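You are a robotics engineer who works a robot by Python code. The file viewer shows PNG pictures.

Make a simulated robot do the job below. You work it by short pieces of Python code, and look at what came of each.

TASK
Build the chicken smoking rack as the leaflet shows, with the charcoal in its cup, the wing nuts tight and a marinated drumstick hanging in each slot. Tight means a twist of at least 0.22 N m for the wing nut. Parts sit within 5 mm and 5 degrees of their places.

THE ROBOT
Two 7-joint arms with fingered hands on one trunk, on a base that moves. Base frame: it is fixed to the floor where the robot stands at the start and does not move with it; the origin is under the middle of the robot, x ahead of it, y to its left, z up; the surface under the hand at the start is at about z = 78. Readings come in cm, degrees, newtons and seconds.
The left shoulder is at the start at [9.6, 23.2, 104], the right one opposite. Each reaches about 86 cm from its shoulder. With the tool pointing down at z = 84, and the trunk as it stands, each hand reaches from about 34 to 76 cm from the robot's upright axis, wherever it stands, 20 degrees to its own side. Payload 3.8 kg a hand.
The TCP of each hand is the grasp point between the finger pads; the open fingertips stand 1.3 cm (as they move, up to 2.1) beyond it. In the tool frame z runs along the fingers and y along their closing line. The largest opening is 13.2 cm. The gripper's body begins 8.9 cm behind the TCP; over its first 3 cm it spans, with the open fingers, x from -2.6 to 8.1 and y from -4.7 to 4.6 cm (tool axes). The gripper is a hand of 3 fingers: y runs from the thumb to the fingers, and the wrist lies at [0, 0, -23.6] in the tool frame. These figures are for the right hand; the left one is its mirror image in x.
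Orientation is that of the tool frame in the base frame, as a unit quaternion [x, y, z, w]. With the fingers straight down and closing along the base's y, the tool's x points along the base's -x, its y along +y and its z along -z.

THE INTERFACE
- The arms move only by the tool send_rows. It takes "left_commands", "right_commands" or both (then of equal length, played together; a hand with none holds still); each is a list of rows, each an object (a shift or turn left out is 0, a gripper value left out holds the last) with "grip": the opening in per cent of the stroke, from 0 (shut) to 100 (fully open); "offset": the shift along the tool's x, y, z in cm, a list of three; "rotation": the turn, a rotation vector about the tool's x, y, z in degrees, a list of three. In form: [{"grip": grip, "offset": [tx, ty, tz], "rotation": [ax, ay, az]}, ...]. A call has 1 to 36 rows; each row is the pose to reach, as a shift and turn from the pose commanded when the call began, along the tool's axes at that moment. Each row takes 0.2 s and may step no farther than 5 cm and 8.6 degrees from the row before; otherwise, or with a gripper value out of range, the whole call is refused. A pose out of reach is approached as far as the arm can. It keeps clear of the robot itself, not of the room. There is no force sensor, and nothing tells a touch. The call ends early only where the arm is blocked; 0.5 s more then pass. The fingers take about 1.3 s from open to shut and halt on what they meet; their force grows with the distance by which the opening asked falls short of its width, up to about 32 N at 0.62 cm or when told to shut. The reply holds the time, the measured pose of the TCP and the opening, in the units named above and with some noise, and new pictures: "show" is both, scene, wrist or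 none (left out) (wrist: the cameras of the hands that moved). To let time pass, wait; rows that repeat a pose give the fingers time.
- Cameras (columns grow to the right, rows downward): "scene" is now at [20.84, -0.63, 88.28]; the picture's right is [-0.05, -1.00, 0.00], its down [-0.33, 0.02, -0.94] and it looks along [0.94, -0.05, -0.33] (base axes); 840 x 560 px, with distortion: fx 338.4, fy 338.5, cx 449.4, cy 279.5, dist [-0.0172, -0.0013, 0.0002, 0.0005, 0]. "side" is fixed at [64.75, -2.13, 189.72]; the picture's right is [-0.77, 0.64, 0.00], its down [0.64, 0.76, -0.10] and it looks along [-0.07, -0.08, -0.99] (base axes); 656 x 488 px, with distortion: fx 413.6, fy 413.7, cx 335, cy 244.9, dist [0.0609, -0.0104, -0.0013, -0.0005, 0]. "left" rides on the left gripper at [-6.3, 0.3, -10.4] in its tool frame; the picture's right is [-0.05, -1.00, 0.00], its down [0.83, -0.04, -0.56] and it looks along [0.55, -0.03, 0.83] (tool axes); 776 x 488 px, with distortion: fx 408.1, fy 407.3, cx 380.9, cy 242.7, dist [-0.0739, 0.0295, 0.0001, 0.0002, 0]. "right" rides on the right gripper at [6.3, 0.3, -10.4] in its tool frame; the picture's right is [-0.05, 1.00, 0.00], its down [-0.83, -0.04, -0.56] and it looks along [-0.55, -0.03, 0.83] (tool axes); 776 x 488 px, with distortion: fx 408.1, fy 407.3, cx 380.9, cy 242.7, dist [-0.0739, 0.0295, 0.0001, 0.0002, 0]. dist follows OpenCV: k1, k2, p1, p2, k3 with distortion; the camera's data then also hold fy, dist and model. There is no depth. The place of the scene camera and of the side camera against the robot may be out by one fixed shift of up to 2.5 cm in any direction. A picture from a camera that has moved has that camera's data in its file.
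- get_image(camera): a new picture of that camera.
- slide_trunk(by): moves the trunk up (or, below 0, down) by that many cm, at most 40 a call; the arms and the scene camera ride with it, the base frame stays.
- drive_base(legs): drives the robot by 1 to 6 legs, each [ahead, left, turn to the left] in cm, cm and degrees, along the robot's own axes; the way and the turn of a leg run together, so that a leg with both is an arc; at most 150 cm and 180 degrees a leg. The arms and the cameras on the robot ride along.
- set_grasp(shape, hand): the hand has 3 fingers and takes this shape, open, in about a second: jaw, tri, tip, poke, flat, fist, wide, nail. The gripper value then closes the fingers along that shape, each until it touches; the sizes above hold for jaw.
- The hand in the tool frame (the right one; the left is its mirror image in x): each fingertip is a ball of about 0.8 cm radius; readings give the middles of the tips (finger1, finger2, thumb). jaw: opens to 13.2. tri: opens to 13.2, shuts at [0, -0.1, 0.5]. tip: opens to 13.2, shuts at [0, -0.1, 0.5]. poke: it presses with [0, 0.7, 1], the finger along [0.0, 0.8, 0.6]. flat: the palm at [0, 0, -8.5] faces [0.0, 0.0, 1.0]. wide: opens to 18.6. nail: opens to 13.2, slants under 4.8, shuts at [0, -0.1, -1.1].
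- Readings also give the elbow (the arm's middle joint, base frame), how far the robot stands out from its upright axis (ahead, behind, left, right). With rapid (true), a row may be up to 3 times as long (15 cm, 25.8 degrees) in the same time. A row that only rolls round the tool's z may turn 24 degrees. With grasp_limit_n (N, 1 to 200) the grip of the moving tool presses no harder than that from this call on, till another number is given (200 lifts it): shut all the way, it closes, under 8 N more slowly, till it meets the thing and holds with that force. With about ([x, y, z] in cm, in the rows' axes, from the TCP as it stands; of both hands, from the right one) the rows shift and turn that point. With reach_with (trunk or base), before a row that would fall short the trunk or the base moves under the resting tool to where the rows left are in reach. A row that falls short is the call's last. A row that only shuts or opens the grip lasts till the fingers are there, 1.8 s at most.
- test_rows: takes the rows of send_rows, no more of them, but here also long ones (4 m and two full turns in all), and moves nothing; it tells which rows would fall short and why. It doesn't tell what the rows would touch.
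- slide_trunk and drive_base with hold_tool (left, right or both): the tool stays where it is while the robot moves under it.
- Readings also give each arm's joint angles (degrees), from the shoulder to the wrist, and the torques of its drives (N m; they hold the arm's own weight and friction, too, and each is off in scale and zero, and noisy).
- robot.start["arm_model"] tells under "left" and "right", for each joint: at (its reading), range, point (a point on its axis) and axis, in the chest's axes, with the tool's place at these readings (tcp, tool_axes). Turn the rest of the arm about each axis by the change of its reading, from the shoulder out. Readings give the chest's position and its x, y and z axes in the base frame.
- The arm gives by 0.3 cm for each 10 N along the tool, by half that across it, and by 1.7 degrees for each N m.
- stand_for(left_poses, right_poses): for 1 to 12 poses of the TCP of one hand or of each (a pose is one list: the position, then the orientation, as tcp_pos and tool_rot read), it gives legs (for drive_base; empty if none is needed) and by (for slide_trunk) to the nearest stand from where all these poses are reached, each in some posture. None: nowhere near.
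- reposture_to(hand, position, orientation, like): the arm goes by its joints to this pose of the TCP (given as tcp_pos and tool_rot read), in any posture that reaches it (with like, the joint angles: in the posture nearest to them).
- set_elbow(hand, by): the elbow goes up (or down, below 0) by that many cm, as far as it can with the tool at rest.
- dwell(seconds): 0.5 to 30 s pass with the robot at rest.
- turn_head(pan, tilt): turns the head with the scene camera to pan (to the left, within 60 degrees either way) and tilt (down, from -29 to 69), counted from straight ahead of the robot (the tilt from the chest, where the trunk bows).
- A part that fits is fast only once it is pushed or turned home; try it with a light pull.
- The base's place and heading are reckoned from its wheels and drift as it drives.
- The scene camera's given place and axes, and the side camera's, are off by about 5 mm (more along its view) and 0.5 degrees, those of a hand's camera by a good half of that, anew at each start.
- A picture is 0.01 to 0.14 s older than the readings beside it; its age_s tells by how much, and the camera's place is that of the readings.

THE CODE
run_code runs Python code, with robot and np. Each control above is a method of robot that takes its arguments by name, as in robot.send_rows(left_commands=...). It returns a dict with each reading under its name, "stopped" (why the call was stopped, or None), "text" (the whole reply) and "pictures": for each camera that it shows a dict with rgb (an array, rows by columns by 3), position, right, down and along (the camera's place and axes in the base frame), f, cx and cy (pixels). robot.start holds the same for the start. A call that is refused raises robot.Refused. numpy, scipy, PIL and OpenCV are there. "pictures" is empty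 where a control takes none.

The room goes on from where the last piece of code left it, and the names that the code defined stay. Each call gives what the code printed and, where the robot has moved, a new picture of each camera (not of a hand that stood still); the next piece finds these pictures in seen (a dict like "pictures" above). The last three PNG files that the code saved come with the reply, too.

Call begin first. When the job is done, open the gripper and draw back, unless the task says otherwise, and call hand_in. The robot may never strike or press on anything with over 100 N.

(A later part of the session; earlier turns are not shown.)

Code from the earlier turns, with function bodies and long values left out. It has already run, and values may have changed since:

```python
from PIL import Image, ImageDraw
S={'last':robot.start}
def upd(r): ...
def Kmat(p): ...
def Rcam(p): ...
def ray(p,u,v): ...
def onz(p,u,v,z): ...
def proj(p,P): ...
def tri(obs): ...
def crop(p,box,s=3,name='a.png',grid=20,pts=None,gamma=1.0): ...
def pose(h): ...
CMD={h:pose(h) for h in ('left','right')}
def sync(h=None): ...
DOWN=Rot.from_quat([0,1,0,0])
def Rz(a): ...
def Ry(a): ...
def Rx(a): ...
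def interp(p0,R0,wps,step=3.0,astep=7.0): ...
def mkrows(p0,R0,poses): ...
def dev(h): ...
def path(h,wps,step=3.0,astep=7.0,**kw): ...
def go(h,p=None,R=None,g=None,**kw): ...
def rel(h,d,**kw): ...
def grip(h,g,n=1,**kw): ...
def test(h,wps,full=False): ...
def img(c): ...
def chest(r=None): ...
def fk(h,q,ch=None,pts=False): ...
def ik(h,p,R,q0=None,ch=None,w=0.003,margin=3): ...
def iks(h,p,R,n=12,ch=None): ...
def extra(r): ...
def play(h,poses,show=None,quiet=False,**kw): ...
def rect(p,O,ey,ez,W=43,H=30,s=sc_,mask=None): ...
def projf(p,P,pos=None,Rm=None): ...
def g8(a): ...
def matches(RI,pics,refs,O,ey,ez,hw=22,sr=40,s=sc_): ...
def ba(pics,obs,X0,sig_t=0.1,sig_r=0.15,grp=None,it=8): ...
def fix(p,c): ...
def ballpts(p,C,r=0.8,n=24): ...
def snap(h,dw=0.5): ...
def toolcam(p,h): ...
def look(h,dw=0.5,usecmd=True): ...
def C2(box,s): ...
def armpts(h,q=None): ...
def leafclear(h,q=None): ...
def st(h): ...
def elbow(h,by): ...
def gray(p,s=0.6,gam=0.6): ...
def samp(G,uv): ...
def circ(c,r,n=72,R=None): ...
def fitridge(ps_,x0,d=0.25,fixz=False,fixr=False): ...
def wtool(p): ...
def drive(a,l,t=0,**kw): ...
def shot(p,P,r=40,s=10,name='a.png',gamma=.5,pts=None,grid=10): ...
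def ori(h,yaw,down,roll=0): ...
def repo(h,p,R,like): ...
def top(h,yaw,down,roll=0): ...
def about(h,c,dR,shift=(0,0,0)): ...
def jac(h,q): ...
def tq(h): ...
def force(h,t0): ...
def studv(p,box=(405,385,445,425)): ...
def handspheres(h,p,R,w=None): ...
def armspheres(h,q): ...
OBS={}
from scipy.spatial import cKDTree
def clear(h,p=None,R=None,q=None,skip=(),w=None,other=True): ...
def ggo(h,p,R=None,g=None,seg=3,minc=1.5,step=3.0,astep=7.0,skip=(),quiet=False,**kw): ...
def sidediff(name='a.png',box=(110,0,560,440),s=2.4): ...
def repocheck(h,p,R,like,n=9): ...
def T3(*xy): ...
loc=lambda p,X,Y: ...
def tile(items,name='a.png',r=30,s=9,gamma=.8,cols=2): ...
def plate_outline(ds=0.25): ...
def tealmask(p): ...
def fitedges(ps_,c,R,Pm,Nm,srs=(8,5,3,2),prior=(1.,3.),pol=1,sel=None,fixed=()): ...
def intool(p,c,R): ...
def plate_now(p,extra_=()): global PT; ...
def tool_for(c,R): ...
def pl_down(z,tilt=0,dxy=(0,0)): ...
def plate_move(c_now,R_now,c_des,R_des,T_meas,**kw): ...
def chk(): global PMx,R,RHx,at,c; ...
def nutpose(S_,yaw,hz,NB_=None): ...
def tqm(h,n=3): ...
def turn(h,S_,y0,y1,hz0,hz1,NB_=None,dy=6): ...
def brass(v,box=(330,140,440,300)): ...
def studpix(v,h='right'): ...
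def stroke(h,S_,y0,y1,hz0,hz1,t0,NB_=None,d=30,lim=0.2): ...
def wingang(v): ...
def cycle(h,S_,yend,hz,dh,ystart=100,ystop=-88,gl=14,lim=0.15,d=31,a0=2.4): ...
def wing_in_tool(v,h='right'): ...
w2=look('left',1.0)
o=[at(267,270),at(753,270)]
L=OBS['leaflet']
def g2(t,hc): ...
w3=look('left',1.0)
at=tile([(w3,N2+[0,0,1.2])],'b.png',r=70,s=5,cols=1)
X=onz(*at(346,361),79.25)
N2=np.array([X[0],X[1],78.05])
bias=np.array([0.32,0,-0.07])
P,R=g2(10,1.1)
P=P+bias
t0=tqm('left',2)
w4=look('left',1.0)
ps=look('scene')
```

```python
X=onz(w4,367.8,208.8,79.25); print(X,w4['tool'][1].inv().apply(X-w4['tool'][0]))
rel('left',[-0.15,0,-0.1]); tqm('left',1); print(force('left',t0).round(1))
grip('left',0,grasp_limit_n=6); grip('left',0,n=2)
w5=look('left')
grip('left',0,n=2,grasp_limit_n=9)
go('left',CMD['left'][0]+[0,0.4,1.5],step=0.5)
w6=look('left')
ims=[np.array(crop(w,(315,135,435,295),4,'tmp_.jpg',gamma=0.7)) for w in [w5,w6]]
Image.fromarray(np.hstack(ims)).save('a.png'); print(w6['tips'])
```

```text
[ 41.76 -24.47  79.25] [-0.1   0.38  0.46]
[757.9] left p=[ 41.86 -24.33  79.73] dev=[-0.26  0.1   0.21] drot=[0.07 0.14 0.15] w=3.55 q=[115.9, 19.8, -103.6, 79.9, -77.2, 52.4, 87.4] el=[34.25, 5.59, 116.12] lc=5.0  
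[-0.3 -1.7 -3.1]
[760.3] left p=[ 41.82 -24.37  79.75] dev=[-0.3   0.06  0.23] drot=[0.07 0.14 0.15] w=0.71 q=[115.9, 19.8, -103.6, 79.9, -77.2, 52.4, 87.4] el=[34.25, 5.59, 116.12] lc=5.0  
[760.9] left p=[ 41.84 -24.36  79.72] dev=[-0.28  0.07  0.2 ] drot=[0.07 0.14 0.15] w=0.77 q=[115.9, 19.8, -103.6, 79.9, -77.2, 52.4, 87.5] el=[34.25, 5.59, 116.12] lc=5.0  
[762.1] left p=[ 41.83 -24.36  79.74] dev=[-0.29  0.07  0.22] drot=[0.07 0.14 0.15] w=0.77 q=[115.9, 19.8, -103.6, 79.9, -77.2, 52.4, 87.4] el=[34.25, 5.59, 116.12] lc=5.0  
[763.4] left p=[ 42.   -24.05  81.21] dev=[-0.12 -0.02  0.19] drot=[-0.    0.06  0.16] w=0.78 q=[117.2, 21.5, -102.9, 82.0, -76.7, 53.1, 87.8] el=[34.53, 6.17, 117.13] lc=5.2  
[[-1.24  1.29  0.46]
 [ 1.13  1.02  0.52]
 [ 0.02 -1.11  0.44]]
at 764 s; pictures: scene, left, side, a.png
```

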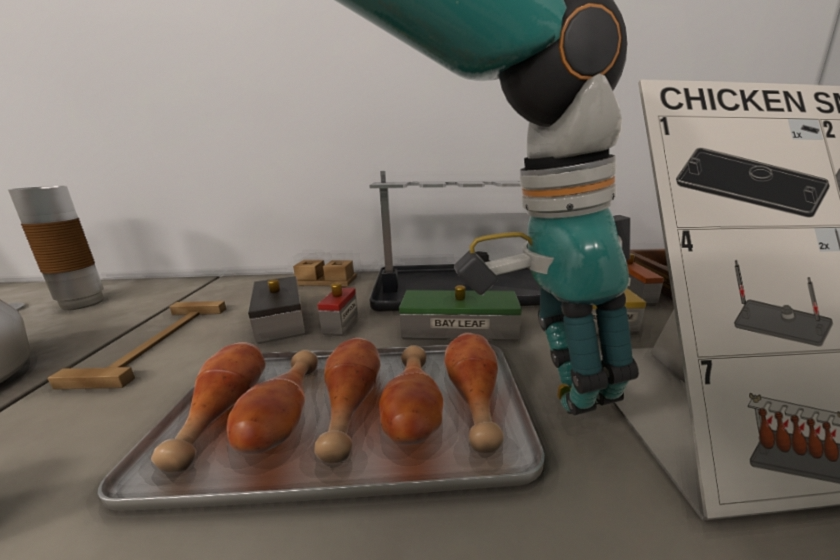

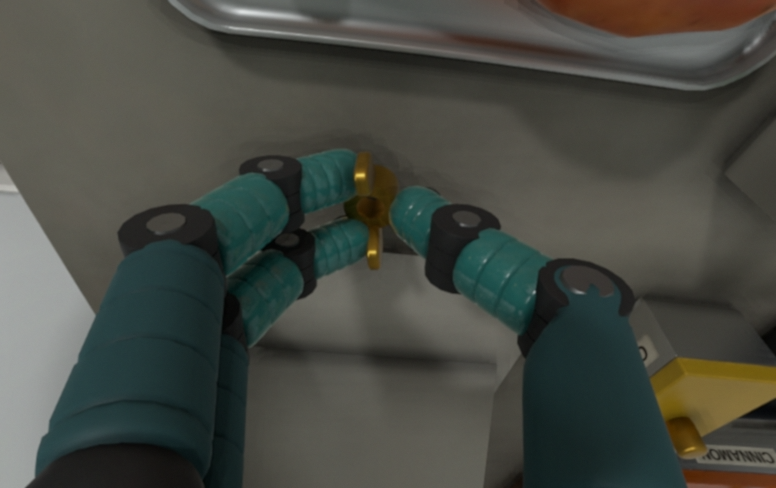

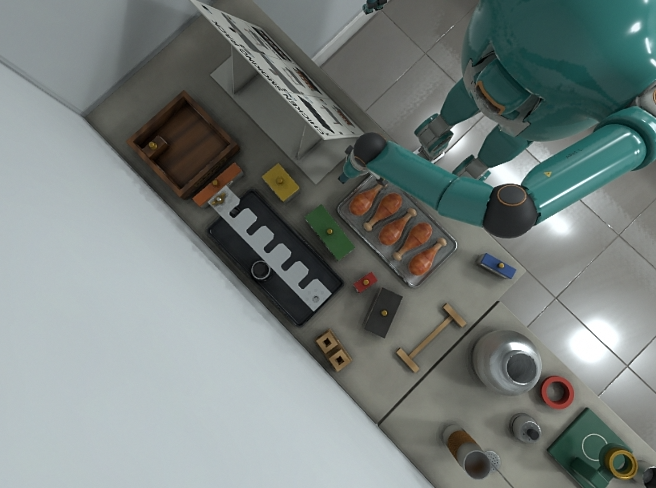

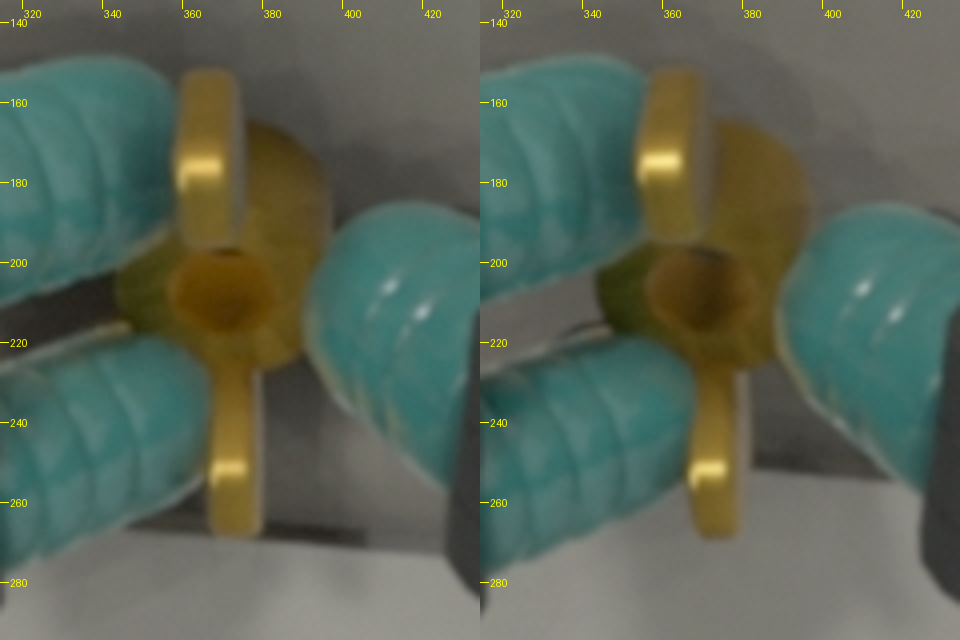

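```python
ggo('left',CMD['left'][0]+[0,2,5],None,skip=('clutter',),minc=0.5,step=1.2)
w7=look('left')
ggo('left',np.array([38,-14,92.]),None,skip=('clutter',),minc=0.5,step=2)
Rh=Rz(97)*Ry(10)*DOWN
ggo('left',np.array([34,-12.5,98.5]),Rz(-7)*Rh,skip=('clutter',),step=2)
w8=look('left'); psA=look('scene'); TA=pose('left')
u,v=proj(psA,TA[0]); a=np.array(crop(psA,(u-70,v-60,u+70,v+60),4,'tmp_.jpg',gamma=0.8).resize((560,480)))
ggo('left',None,Rz(-97)*Rh,skip=('clutter',))
psB=look('scene'); TB=pose('left')
u,v=proj(psB,TB[0]); crop(psB,(u-70,v-60,u+70,v+60),7,'b.png',gamma=0.8)
u,v=proj(psA,TA[0]); crop(psA,(u-70,v-60,u+70,v+60),7,'a.png',gamma=0.8)
w9=look('left')
ims=[np.array(crop(w,(315,135,435,295),4,'tmp_.jpg',gamma=0.7)) for w in [w7,w9]]
Image.fromarray(np.hstack(ims)).save('c.png'); print(w9['tips'])
```

```text
[766.6] left p=[ 41.98 -21.87  86.1 ] dev=[-0.14  0.16  0.08] drot=[0.07 0.14 0.15] w=0.78 q=[121.1, 27.8, -100.6, 87.8, -74.2, 56.4, 87.4] el=[34.19, 8.65, 120.84] lc=7.6  
     min clearance (1.3, 'leaflet')
[769.2] left p=[ 37.98 -13.95  92.02] dev=[-0.02  0.05  0.02] drot=[-0.    0.06  0.16] w=0.78 q=[126.8, 45.0, -100.6, 109.3, -74.0, 56.8, 91.9] el=[32.33, 17.54, 126.19] lc=18.4  
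     min clearance (4.8, 'leaflet')
[771.0] left p=[ 33.89 -12.38  98.4 ] dev=[-0.11  0.12 -0.1 ] drot=[-0.06 -0.14  0.26] w=0.78 q=[131.9, 51.9, -94.9, 117.0, -67.6, 62.7, 87.1] el=[29.85, 20.29, 129.54] lc=24.5  
     min clearance (13.1, 'leaflet')
[776.8] left p=[ 34.04 -12.53  98.58] dev=[ 0.04 -0.03  0.08] drot=[-0.12 -0.24 -0.1 ] w=0.78 q=[122.8, 43.5, -83.1, 103.5, -63.3, 84.2, -5.8] el=[32.73, 17.05, 124.45] lc=20.1  
     min clearance (14.0, 'leaflet')
[[-1.24  1.29  0.46]
 [ 1.13  1.02  0.52]
 [ 0.02 -1.11  0.44]]
at 778 s; pictures: scene, left, side, b.png, a.png, c.png
```

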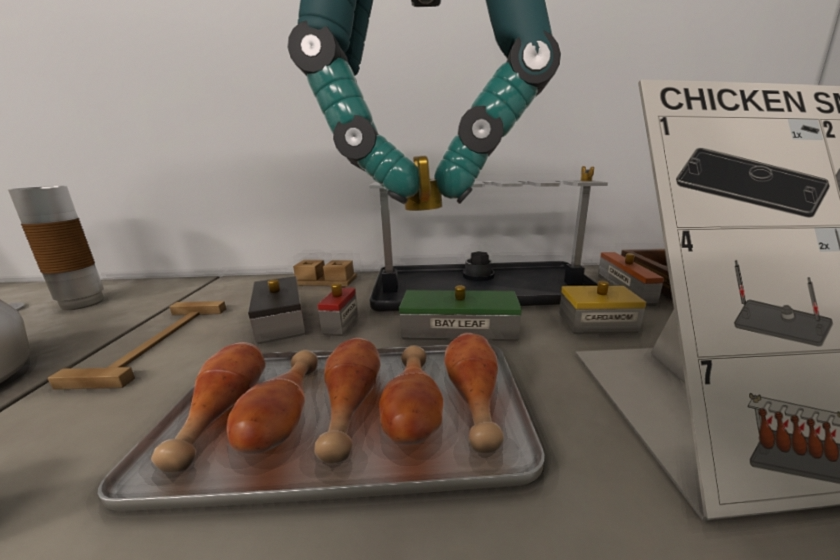

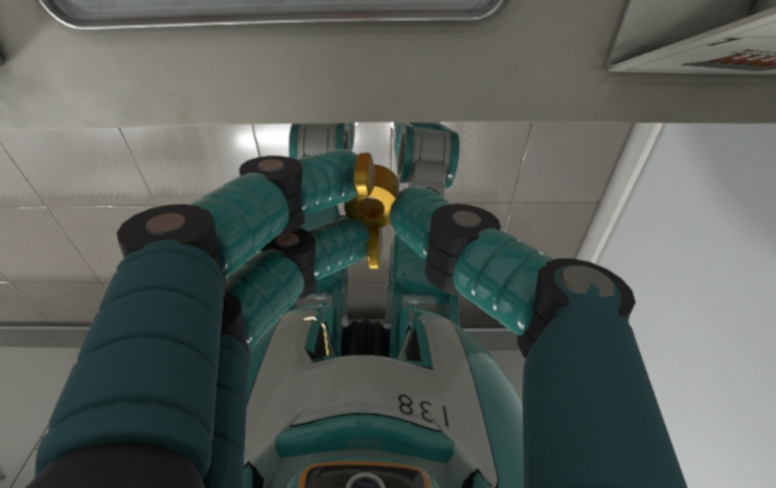

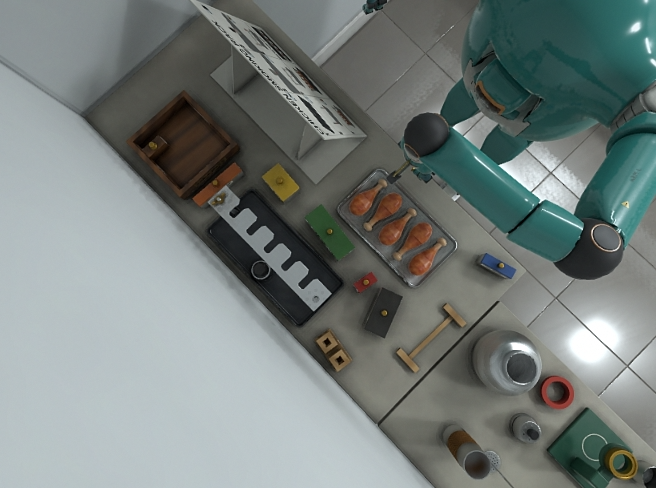

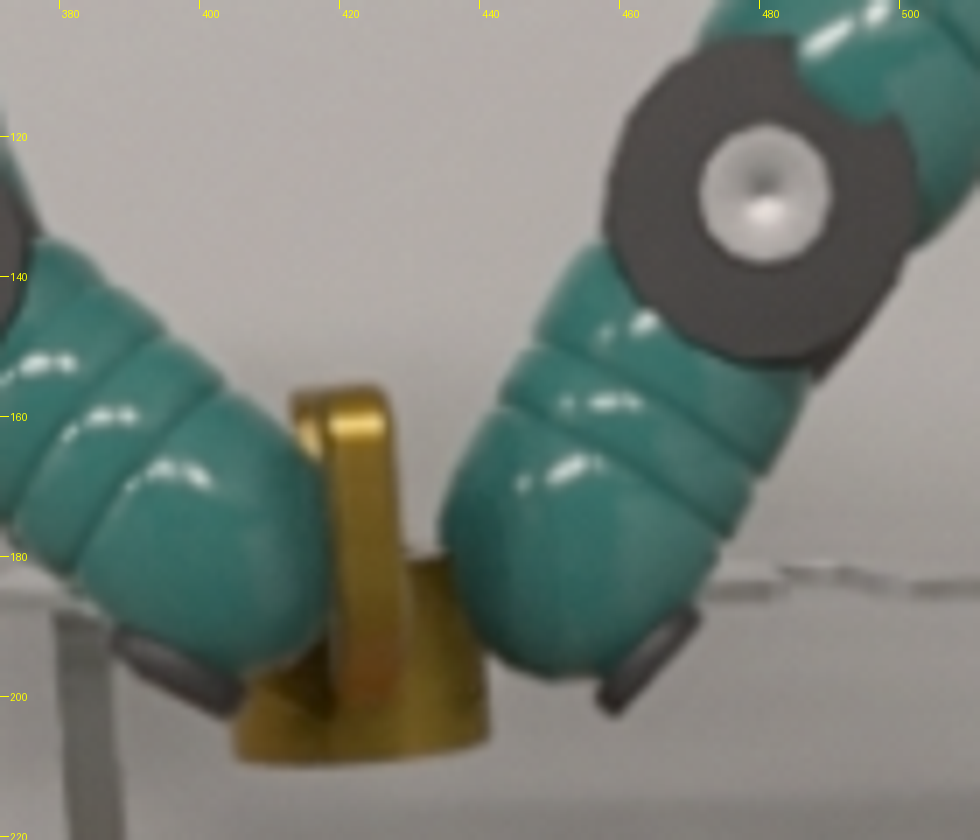

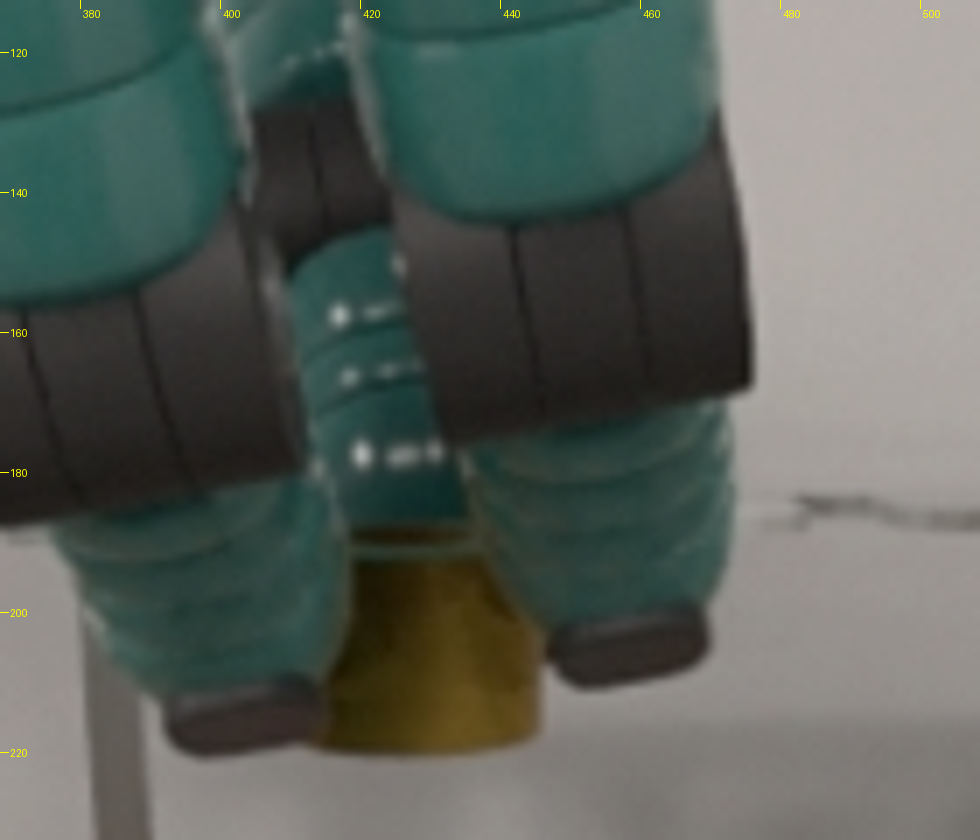

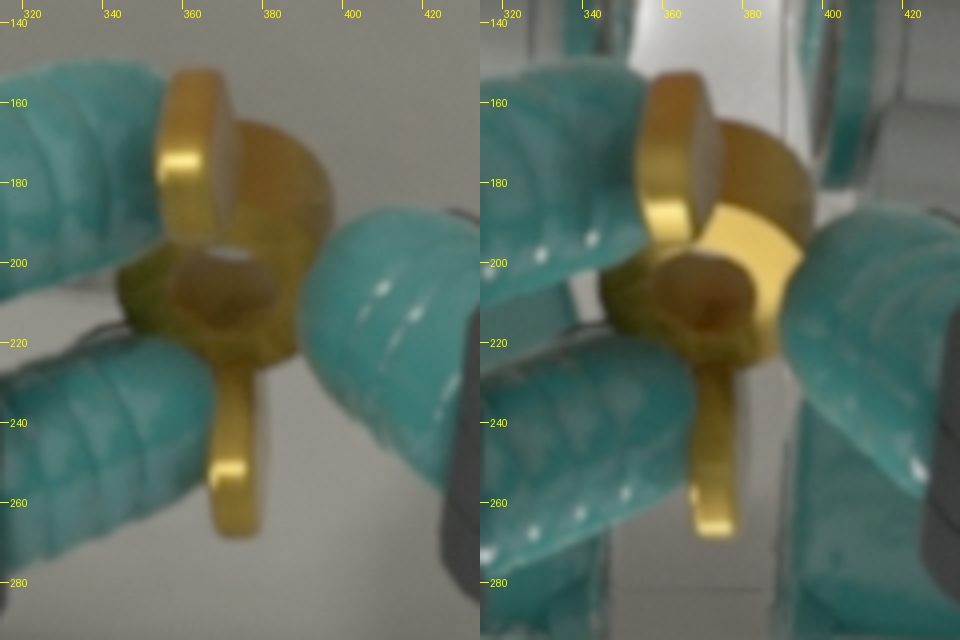

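```python
RnL=Rx(4)*Ry(10)*DOWN
ax=RnL.inv().apply([0,0,1.]); tcL=toolcam(w9,'left')
NTL=onz(tcL,370.5,207.2,0.5); NBL=NTL-1.2*ax; print(NTL,NBL,ax)
ggo('left',np.array([42,-3,105.]),Rz(100)*RnL,skip=('clutter',))
for b in [7,14]:
  for h in ['left','right']:
    C,r=handspheres(h,*pose(h)); C2_,r2=armspheres(h,S['last'][h+'_joint angles']); C=np.vstack([C,C2_])+[b,0,0]; r=np.r_[r,r2]
    print(b,h,{k:round(float((cKDTree(v).query(C)[0]-r).min()),1) for k,v in OBS.items()})
drive(14,0)
st('left')
```

```text
[-0.14  0.3   0.5 ] [-0.34  0.21  1.68] [ 0.17  0.07 -0.98]
[783.8] left p=[ 41.75  -2.92 105.02] dev=[-0.25  0.08  0.02] drot=[-0.05 -0.17  0.17] w=0.78 q=[133.0, 64.5, -95.2, 102.6, -56.5, 76.0, 71.7] el=[26.44, 26.64, 129.97] lc=33.4  
     min clearance (14.4, 'leaflet')
7 left {'leaflet': 22.4, 'wall': 27.3, 'jug': 29.7, 'tumbler': 38.5, 'clutter': 20.1, 'postR': 38.5, 'postL': 19.7, 'plate': 17.8}
7 right {'leaflet': 15.6, 'wall': 54.0, 'jug': 72.0, 'tumbler': 92.1, 'clutter': 29.8, 'postR': 45.1, 'postL': 58.0, 'plate': 42.2}
14 left {'leaflet': 23.1, 'wall': 20.3, 'jug': 27.6, 'tumbler': 34.2, 'clutter': 20.1, 'postR': 34.9, 'postL': 13.8, 'plate': 12.6}
14 right {'leaflet': 9.5, 'wall': 47.0, 'jug': 69.4, 'tumbler': 88.7, 'clutter': 24.2, 'postR': 38.4, 'postL': 53.2, 'plate': 35.5}
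base [9.41, -12.45, -0.5] None {}
[785.6] left p=[ 55.59  -3.08 105.17] dev=[0. 0. 0.] drot=[0. 0. 0.] w=0.78 q=[133.0, 64.4, -95.2, 102.6, -56.5, 76.1, 71.6] el=[40.53, 26.43, 129.74] lc=34.4
at 786 s; pictures: scene, right, left, side
```

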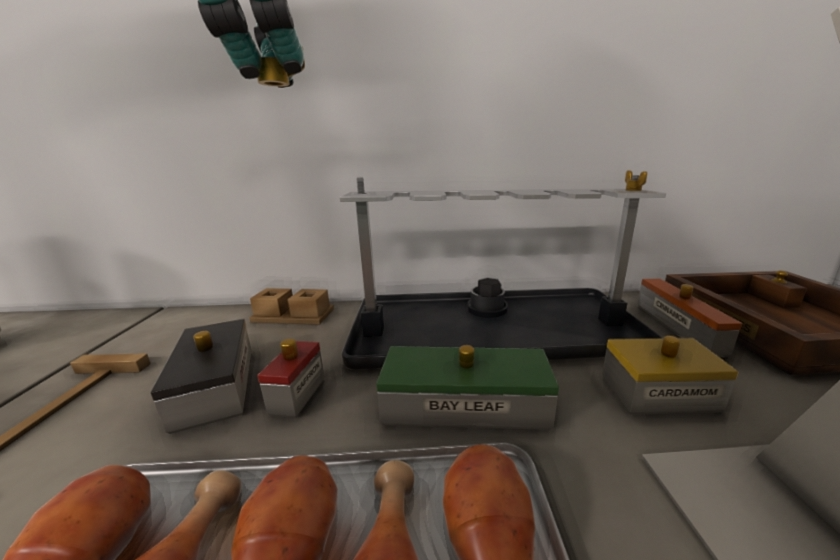

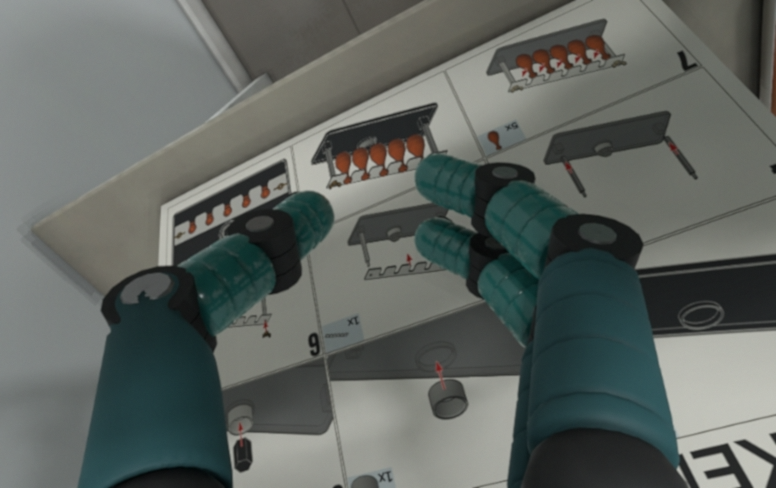

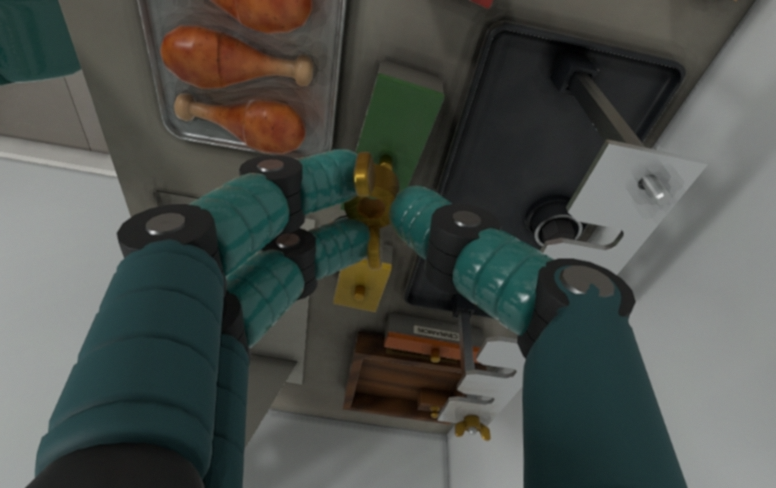

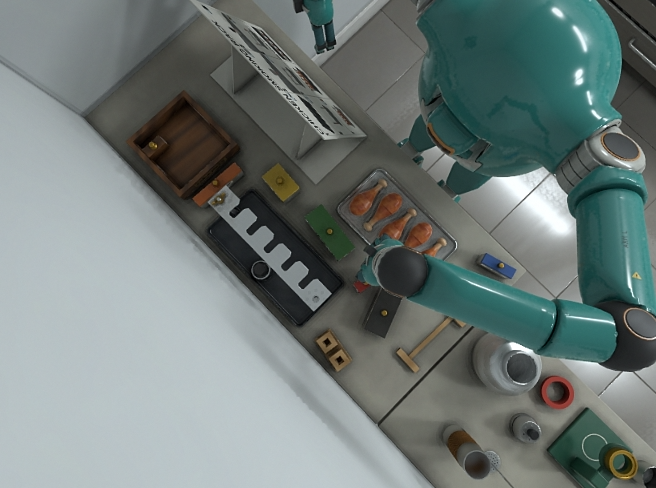

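```python
SL=np.array([69.95,-3.9,97.15]); views=[]
ggo('left',np.array([66,-4,103.]),None,skip=('clutter',),quiet=True)
for yaw in [90,145,200]:
    R=Rz(yaw)*RnL
    ggo('left',SL+Rz(yaw).apply([-2.8,0,3.7]),R,skip=('clutter',),quiet=True)
    st('left'); views.append(look('left',1.0))
at=tile([(v,SL) for v in views],'b.png',r=40,s=6)
```

```text
[788.4] left p=[ 69.97  -6.62 100.79] dev=[ 0.02  0.08 -0.06] drot=[-0.07  0.39 -0.06] w=0.78 q=[122.4, 39.5, -92.9, 55.5, -57.8, 85.4, 40.2] el=[47.1, 14.95, 123.74] lc=35.4  
[792.4] left p=[ 72.29  -5.34 100.59] dev=[ 0.05  0.17 -0.26] drot=[0.08 0.18 0.17] w=0.78 q=[128.4, 42.8, -104.8, 63.7, -56.4, 71.6, 96.4] el=[46.23, 15.87, 126.49] lc=35.4  
[796.2] left p=[ 72.72  -2.92 100.74] dev=[ 0.14  0.02 -0.11] drot=[-0.01  0.21 -0.1 ] w=0.78 q=[135.4, 42.0, -116.3, 68.7, -57.4, 67.5, 154.0] el=[44.94, 15.15, 129.52] lc=34.2
at 797 s; pictures: scene, left, side, b.png
```

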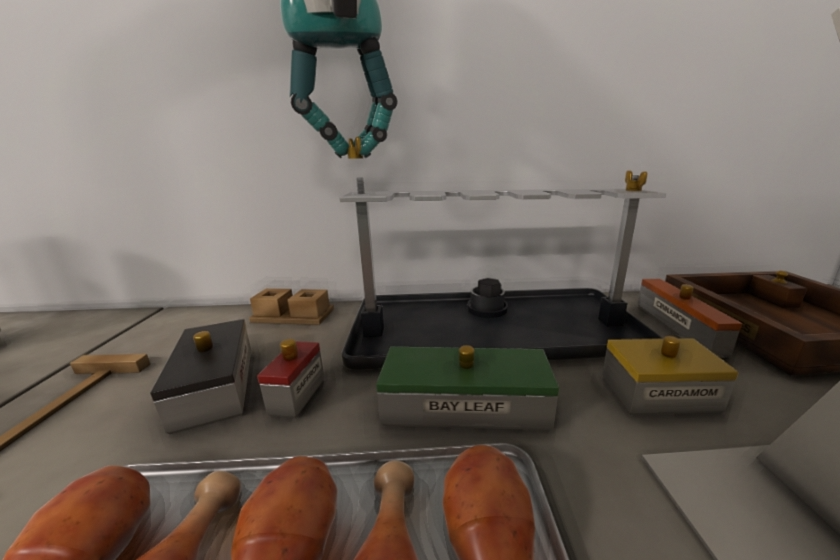

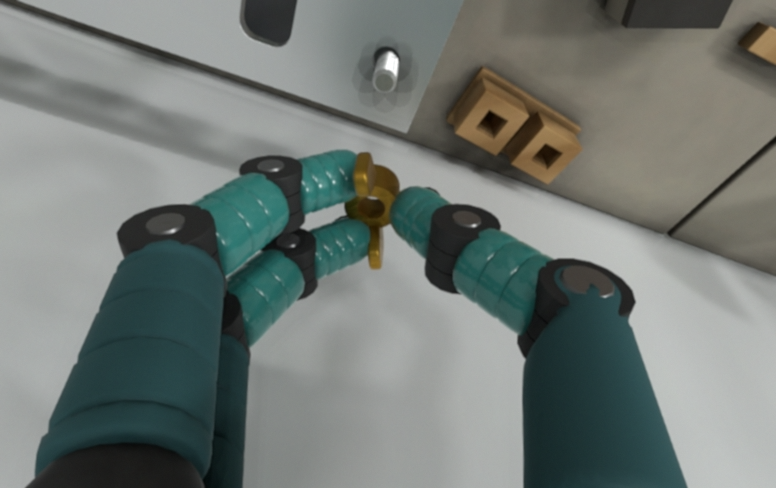

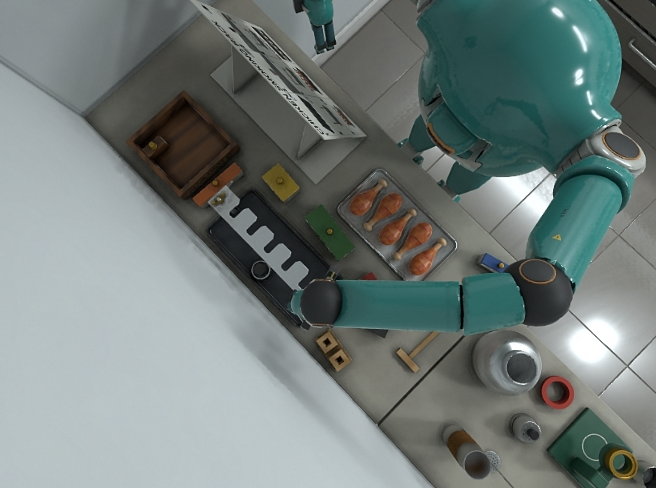

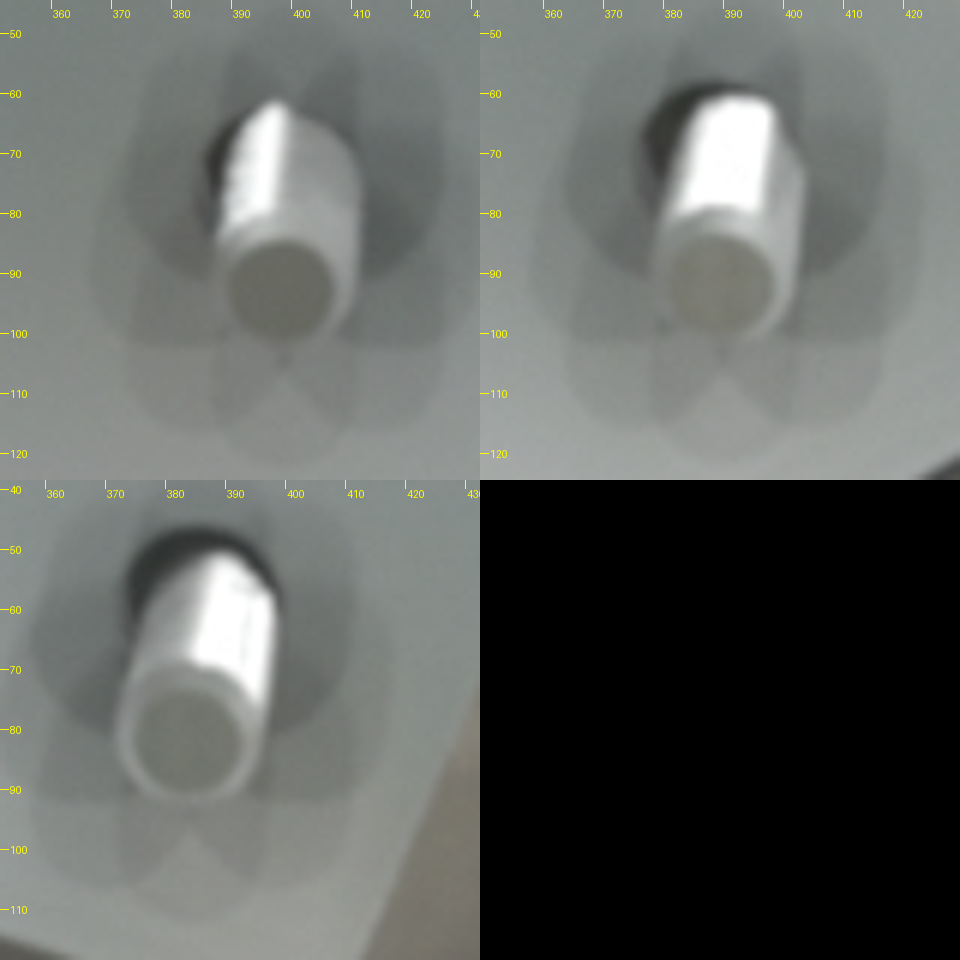

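```python
obs=[at(281,291),at(722,286),at(188,741)]
X,e=tri(obs); Z=np.array([onz(*o,97.15).round(2) for o in obs]); print(X,e,Z)
SL=np.r_[Z.mean(0)[:2],97.13]
def nutposeL(yaw,hz): R=Rz(yaw)*RnL; return SL+[0,0,hz]-R.apply(NBL),R
vs=[]
ggo('left',*nutposeL(200,2.0),skip=('clutter','postL','plate'))
for yaw in [110,200]:
    ggo('left',*nutposeL(yaw,0.9),skip=('clutter','postL','plate'))
    v=look('left',1.0); vs.append(v); print(v['tool'][0]+v['tool'][1].apply(NBL))
ims=[np.array(crop(v,(325,115,425,275),5,'tmp_.jpg',gamma=0.7,pts=np.vstack([projf(v,circ(SL-[0,0,1.75],0.4,12)),projf(toolcam(v,'left'),np.vstack([circ(NTL,.42,8,RnL.inv()),circ(NBL,.86,16,RnL.inv())]))]))) for v in vs]
Image.fromarray(np.hstack(ims)).save('a.png')
ps=look('scene'); crop(ps,(320,130,400,220),9,'b.png')
```

```text
[70.15 -4.11 97.1 ] [0.05, 0.07, 0.03] [[70.15 -4.14 97.15]
 [70.12 -4.03 97.15]
 [70.15 -4.14 97.15]]
[797.9] left p=[ 70.15  -3.66 100.77] dev=[ 0.08  0.11 -0.05] drot=[-0.1   0.07 -0.22] w=0.78 q=[138.0, 44.0, -117.0, 76.7, -58.6, 65.3, 159.2] el=[43.93, 15.76, 130.8] lc=32.2  
     min clearance (8.5, 'wall')
[802.5] left p=[70.7  -3.91 99.61] dev=[ 0.23  0.12 -0.11] drot=[-0.1  -0.02  0.04] w=0.73 q=[122.9, 45.5, -96.8, 63.4, -58.0, 78.2, 60.1] el=[46.46, 17.95, 124.25] lc=37.0  
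     min clearance (6.0, 'wall')
[70.26 -4.04 97.92]
[807.9] left p=[70.31 -3.54 99.62] dev=[ 0.24  0.23 -0.1 ] drot=[0.1  0.12 0.13] w=0.72 q=[134.9, 43.9, -114.8, 76.5, -61.4, 65.3, 160.5] el=[44.35, 16.06, 129.94] lc=31.7  
     min clearance (6.3, 'wall')
[70.23 -4.02 97.92]
at 809 s; pictures: scene, left, side, a.png, b.png
```

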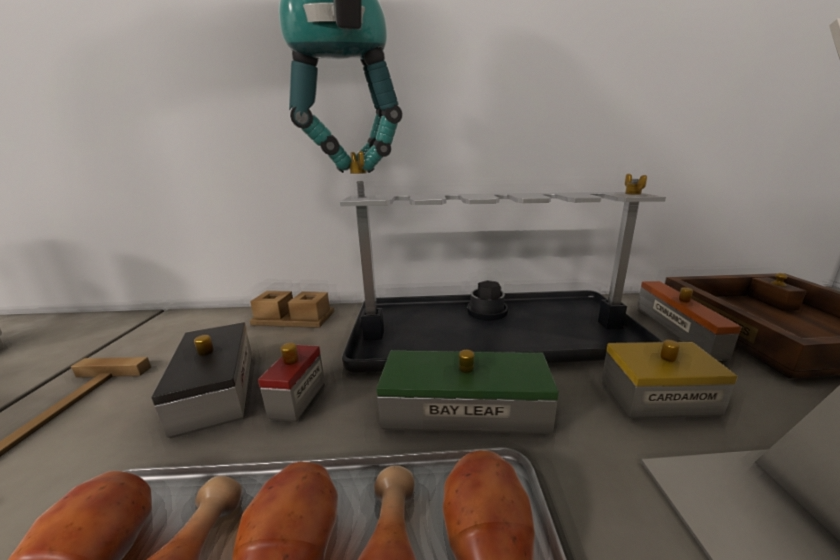

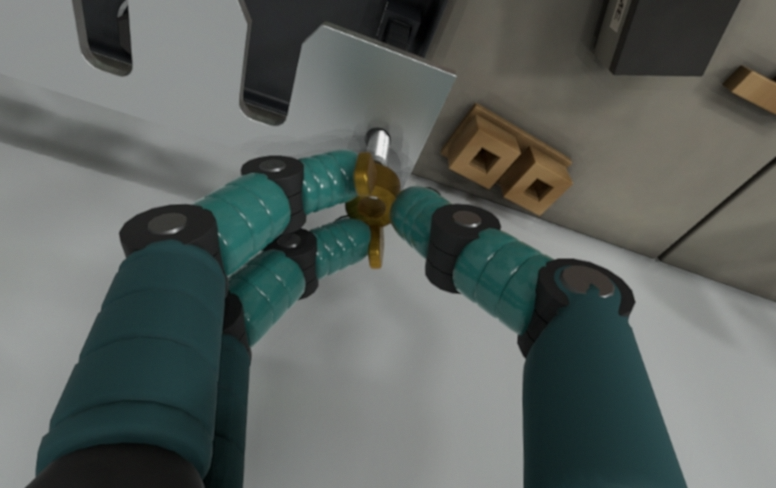

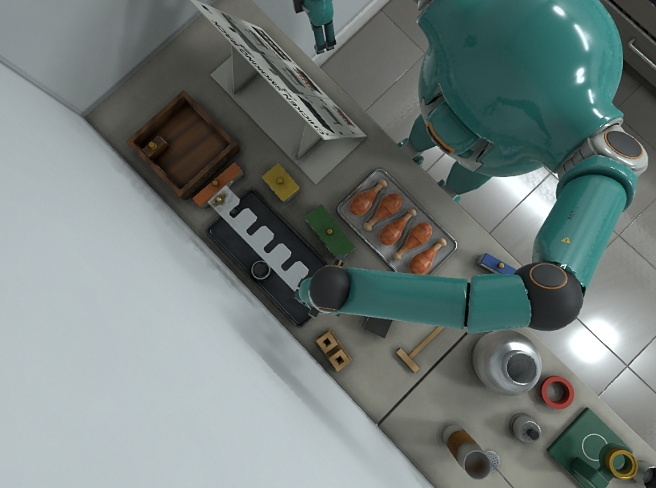

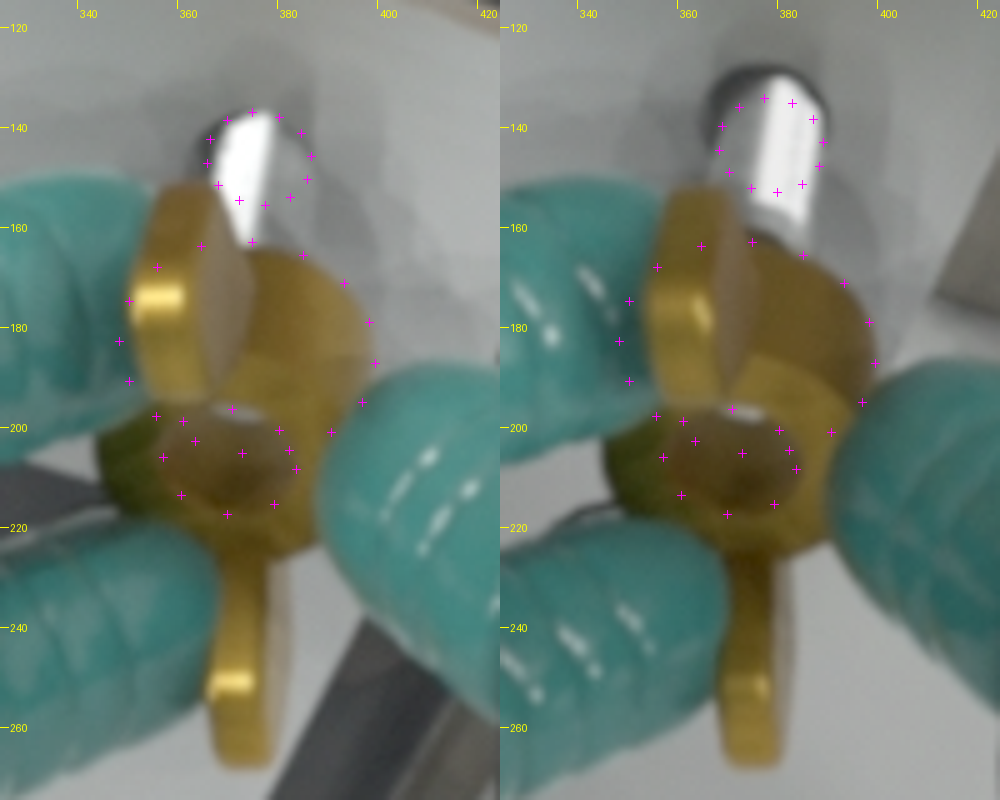

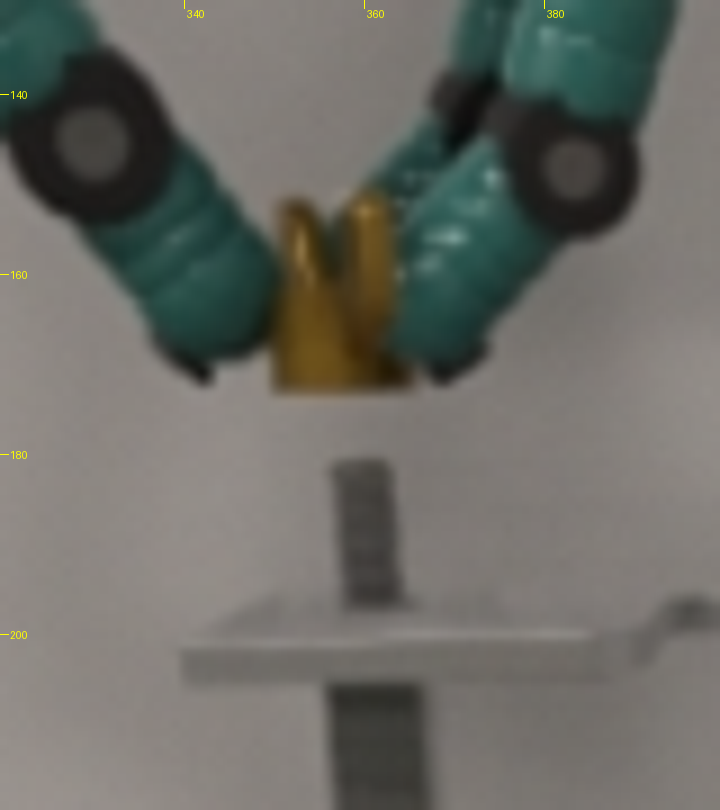

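```python
biasL=np.array([-0.13,-0.12,0.08])
def npL(yaw,hz): P,R=nutposeL(yaw,hz); return P+biasL,R
go('left',*npL(200,0.6)); go('left',*npL(200,0.3)); t0=tqm('left')
v=look('left'); print(v['tool'][0]+v['tool'][1].apply(NBL))
for hz in [0.1,-0.05,-0.2,-0.35,-0.5,-0.65,-0.8,-0.95,-1.05,-1.15,-1.25,-1.35]:
    go('left',*npL(200,hz),quiet=True); t=tqm('left',2); F=force('left',t0); P,R=pose('left'); print(round(hz,2),(P+R.apply(NBL)).round(2),'F',F.round(1),(t-t0).round(2))
    if F[2]<-2.0: break
v=look('left')
crop(v,(325,115,425,285),5,'a.png',gamma=0.7)
ps=look('scene'); crop(ps,(320,130,400,220),9,'b.png')
```

```text
[809.9] left p=[70.13 -3.7  99.48] dev=[ 0.19  0.19 -0.02] drot=[-0.01  0.21 -0.1 ] w=0.72 q=[134.8, 43.9, -114.8, 76.9, -61.5, 65.0, 160.7] el=[44.71, 16.03, 130.06] lc=31.5  
[810.4] left p=[70.18 -3.64 98.98] dev=[ 0.24  0.25 -0.22] drot=[-0.01  0.21 -0.1 ] w=0.72 q=[134.5, 43.8, -114.9, 77.0, -61.7, 64.7, 160.9] el=[44.51, 15.95, 130.18] lc=31.4  
[70.25 -4.03 97.39]
0.1 [70.18 -4.12 97.24] F [-0.5  0.2  0.3] [ 0.12 -0.1  -0.12  0.2  -0.01 -0.01 -0.  ]
-0.05 [70.18 -4.02 97.05] F [-0.5 -0.1 -0.2] [-0.02  0.09 -0.09  0.22  0.02  0.03  0.01]
-0.2 [70.11 -4.16 96.99] F [-0.3  0.1 -0.1] [-0.06 -0.14 -0.06  0.3   0.02 -0.02 -0.01]
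-0.35 [70.21 -4.12 96.76] F [-0.5 -0.1 -0.1] [ 0.03 -0.25 -0.03  0.27  0.01 -0.02 -0.01]
-0.5 [70.08 -4.08 96.62] F [-0.1 -0.2 -0.3] [-0.27 -0.16 -0.1   0.14  0.02  0.01  0.01]
-0.65 [70.14 -4.04 96.55] F [-0.1 -0.3  0. ] [ 0.08 -0.18  0.14  0.18  0.01 -0.01 -0.  ]
-0.8 [70.02 -4.1  96.36] F [ 0.2 -0.4 -0.8] [-0.13 -0.19  0.04  0.17  0.03  0.   -0.01]
-0.95 [70.1  -4.11 96.22] F [-0.5 -0.3  0.1] [-0.   -0.31  0.15  0.22  0.02  0.02 -0.01]
-1.05 [70.02 -4.1  95.98] F [ 0.  -0.3 -0.4] [-0.17 -0.35  0.09  0.11  0.03  0.01 -0.01]
-1.15 [70.05 -4.17 95.93] F [-0.8 -0.  -1. ] [-0.62 -0.61 -0.35  0.5   0.08  0.03 -0.01]
-1.25 [70.04 -4.17 95.91] F [-0.5 -0.1 -2.3] [-1.23 -0.54 -0.66  0.65  0.11  0.12  0.  ]
at 830 s; pictures: scene, left, side, a.png, b.png
```

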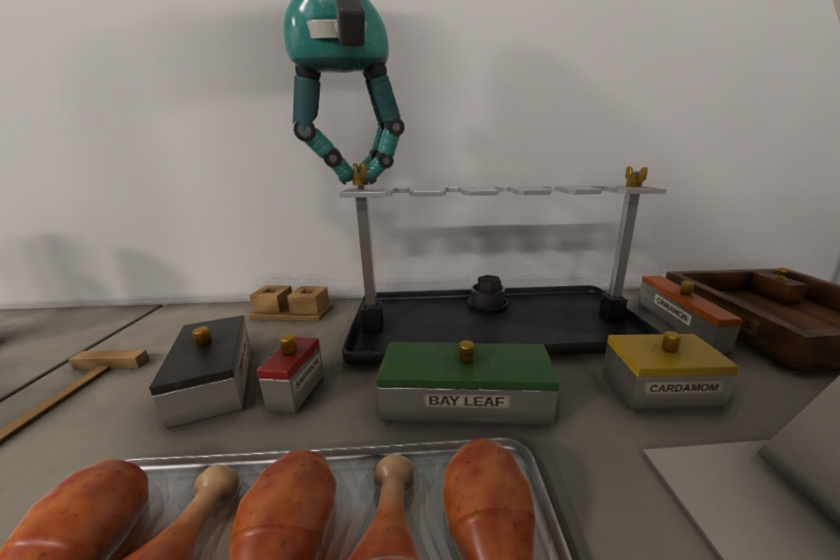

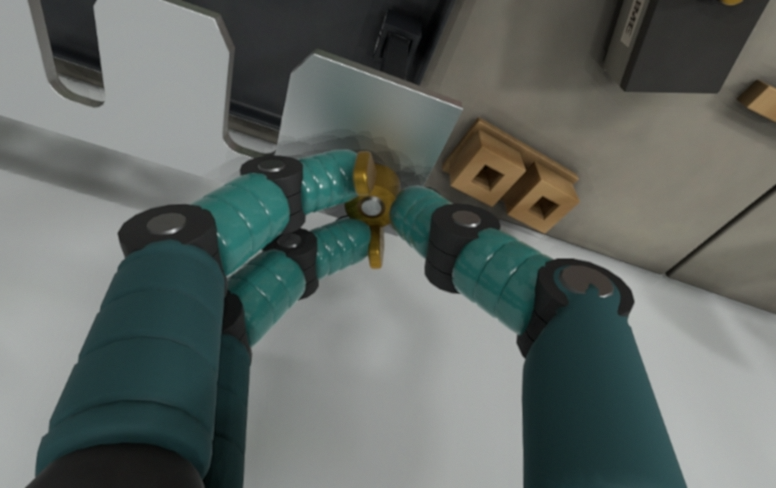

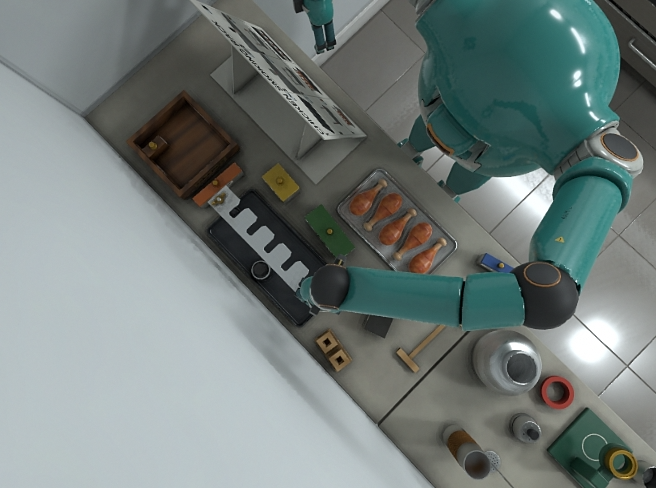

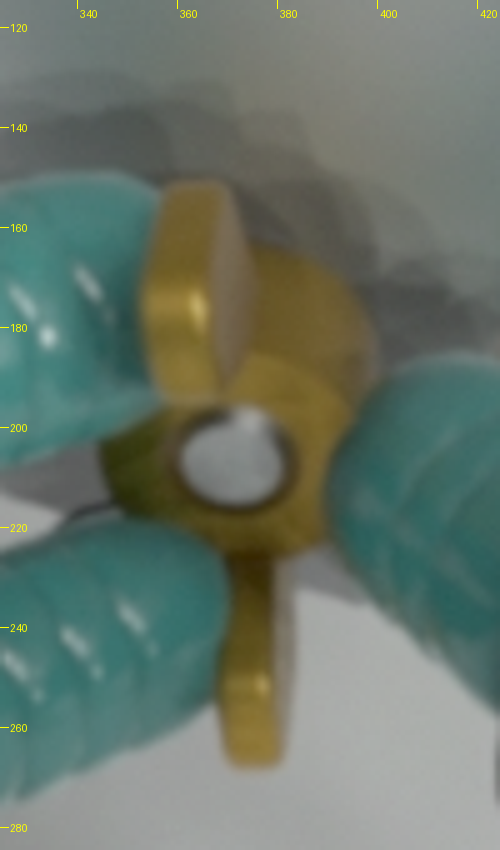

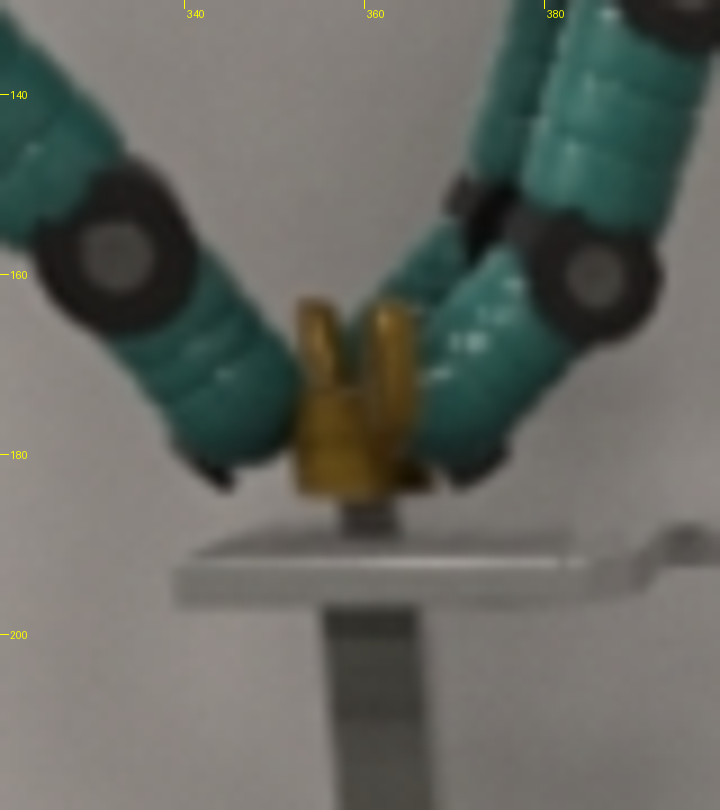

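```python
grip('left',42)
SLc=SL+np.array([-0.13,-0.12,0.08])
hz=-1.25
P,R=nutpose(SLc,205,hz+0.3); go('left',P,R,astep=4); go('left',*nutpose(SLc,205,hz))
v=look('left',1.0); s=studpix(v); print(s,onz(v,s[0],s[1],97.12),wingang(v),v['tool'][0],v['tool'][1].inv().apply(onz(v,s[0],s[1],97.12)-v['tool'][0]))
crop(v,(325,135,425,295),5,'a.png',gamma=0.7)
for yaw in [40,20,10]:
    P,R=nutpose(SLc,yaw,hz); q,e=ik('left',P,R,np.r_[S['last']['left_joint angles'][:6],yaw-45]); print(yaw,q.round(),clear('left',P,R,q))
```

```text
[831.6] left p=[70.05 -3.78 97.49] dev=[ 0.11  0.11 -0.16] drot=[-0.01  0.21 -0.1 ] w=5.46 q=[137.0, 43.6, -118.2, 78.8, -60.2, 61.9, 161.3] el=[44.48, 15.81, 129.72] lc=30.6  
[832.7] left p=[69.87 -3.87 97.57] dev=[-0.09  0.06 -0.14] drot=[ 0.11  0.02 -0.18] w=5.47 q=[132.4, 38.3, -115.3, 63.3, -51.2, 75.3, 155.4] el=[46.13, 13.25, 127.16] lc=33.0  
[833.2] left p=[70.01 -3.92 97.23] dev=[ 0.05  0.01 -0.18] drot=[ 0.09  0.14 -0.07] w=5.47 q=[132.1, 38.2, -115.3, 63.3, -51.3, 75.1, 155.5] el=[46.15, 12.97, 126.97] lc=32.9  
(np.float64(372.25699745547075), np.float64(218.89567430025446), 393) [70.12 -4.18 97.12] 2.4335680028802535 [69.94 -4.01 97.29] [0.09 0.23 0.17]
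40 [ 132.   37. -114.   62.  -52.   76.   -9.] {'leaflet': 27.5, 'wall': 3.4, 'jug': 29.0, 'tumbler': 36.4, 'clutter': 12.8, 'postR': 25.3, 'postL': 2.1, 'plate': 0.7, 'other': 35.9}
20 [ 132.   37. -114.   62.  -52.   76.  -29.] {'leaflet': 27.8, 'wall': 2.4, 'jug': 29.0, 'tumbler': 36.4, 'clutter': 12.9, 'postR': 24.5, 'postL': 2.1, 'plate': 1.0, 'other': 35.9}
10 [ 132.   38. -114.   63.  -52.   76.  -39.] {'leaflet': 27.8, 'wall': 2.2, 'jug': 29.0, 'tumbler': 36.4, 'clutter': 13.0, 'postR': 24.3, 'postL': 2.1, 'plate': 0.8, 'other': 35.9}
at 834 s; pictures: scene, left, side, a.png
```

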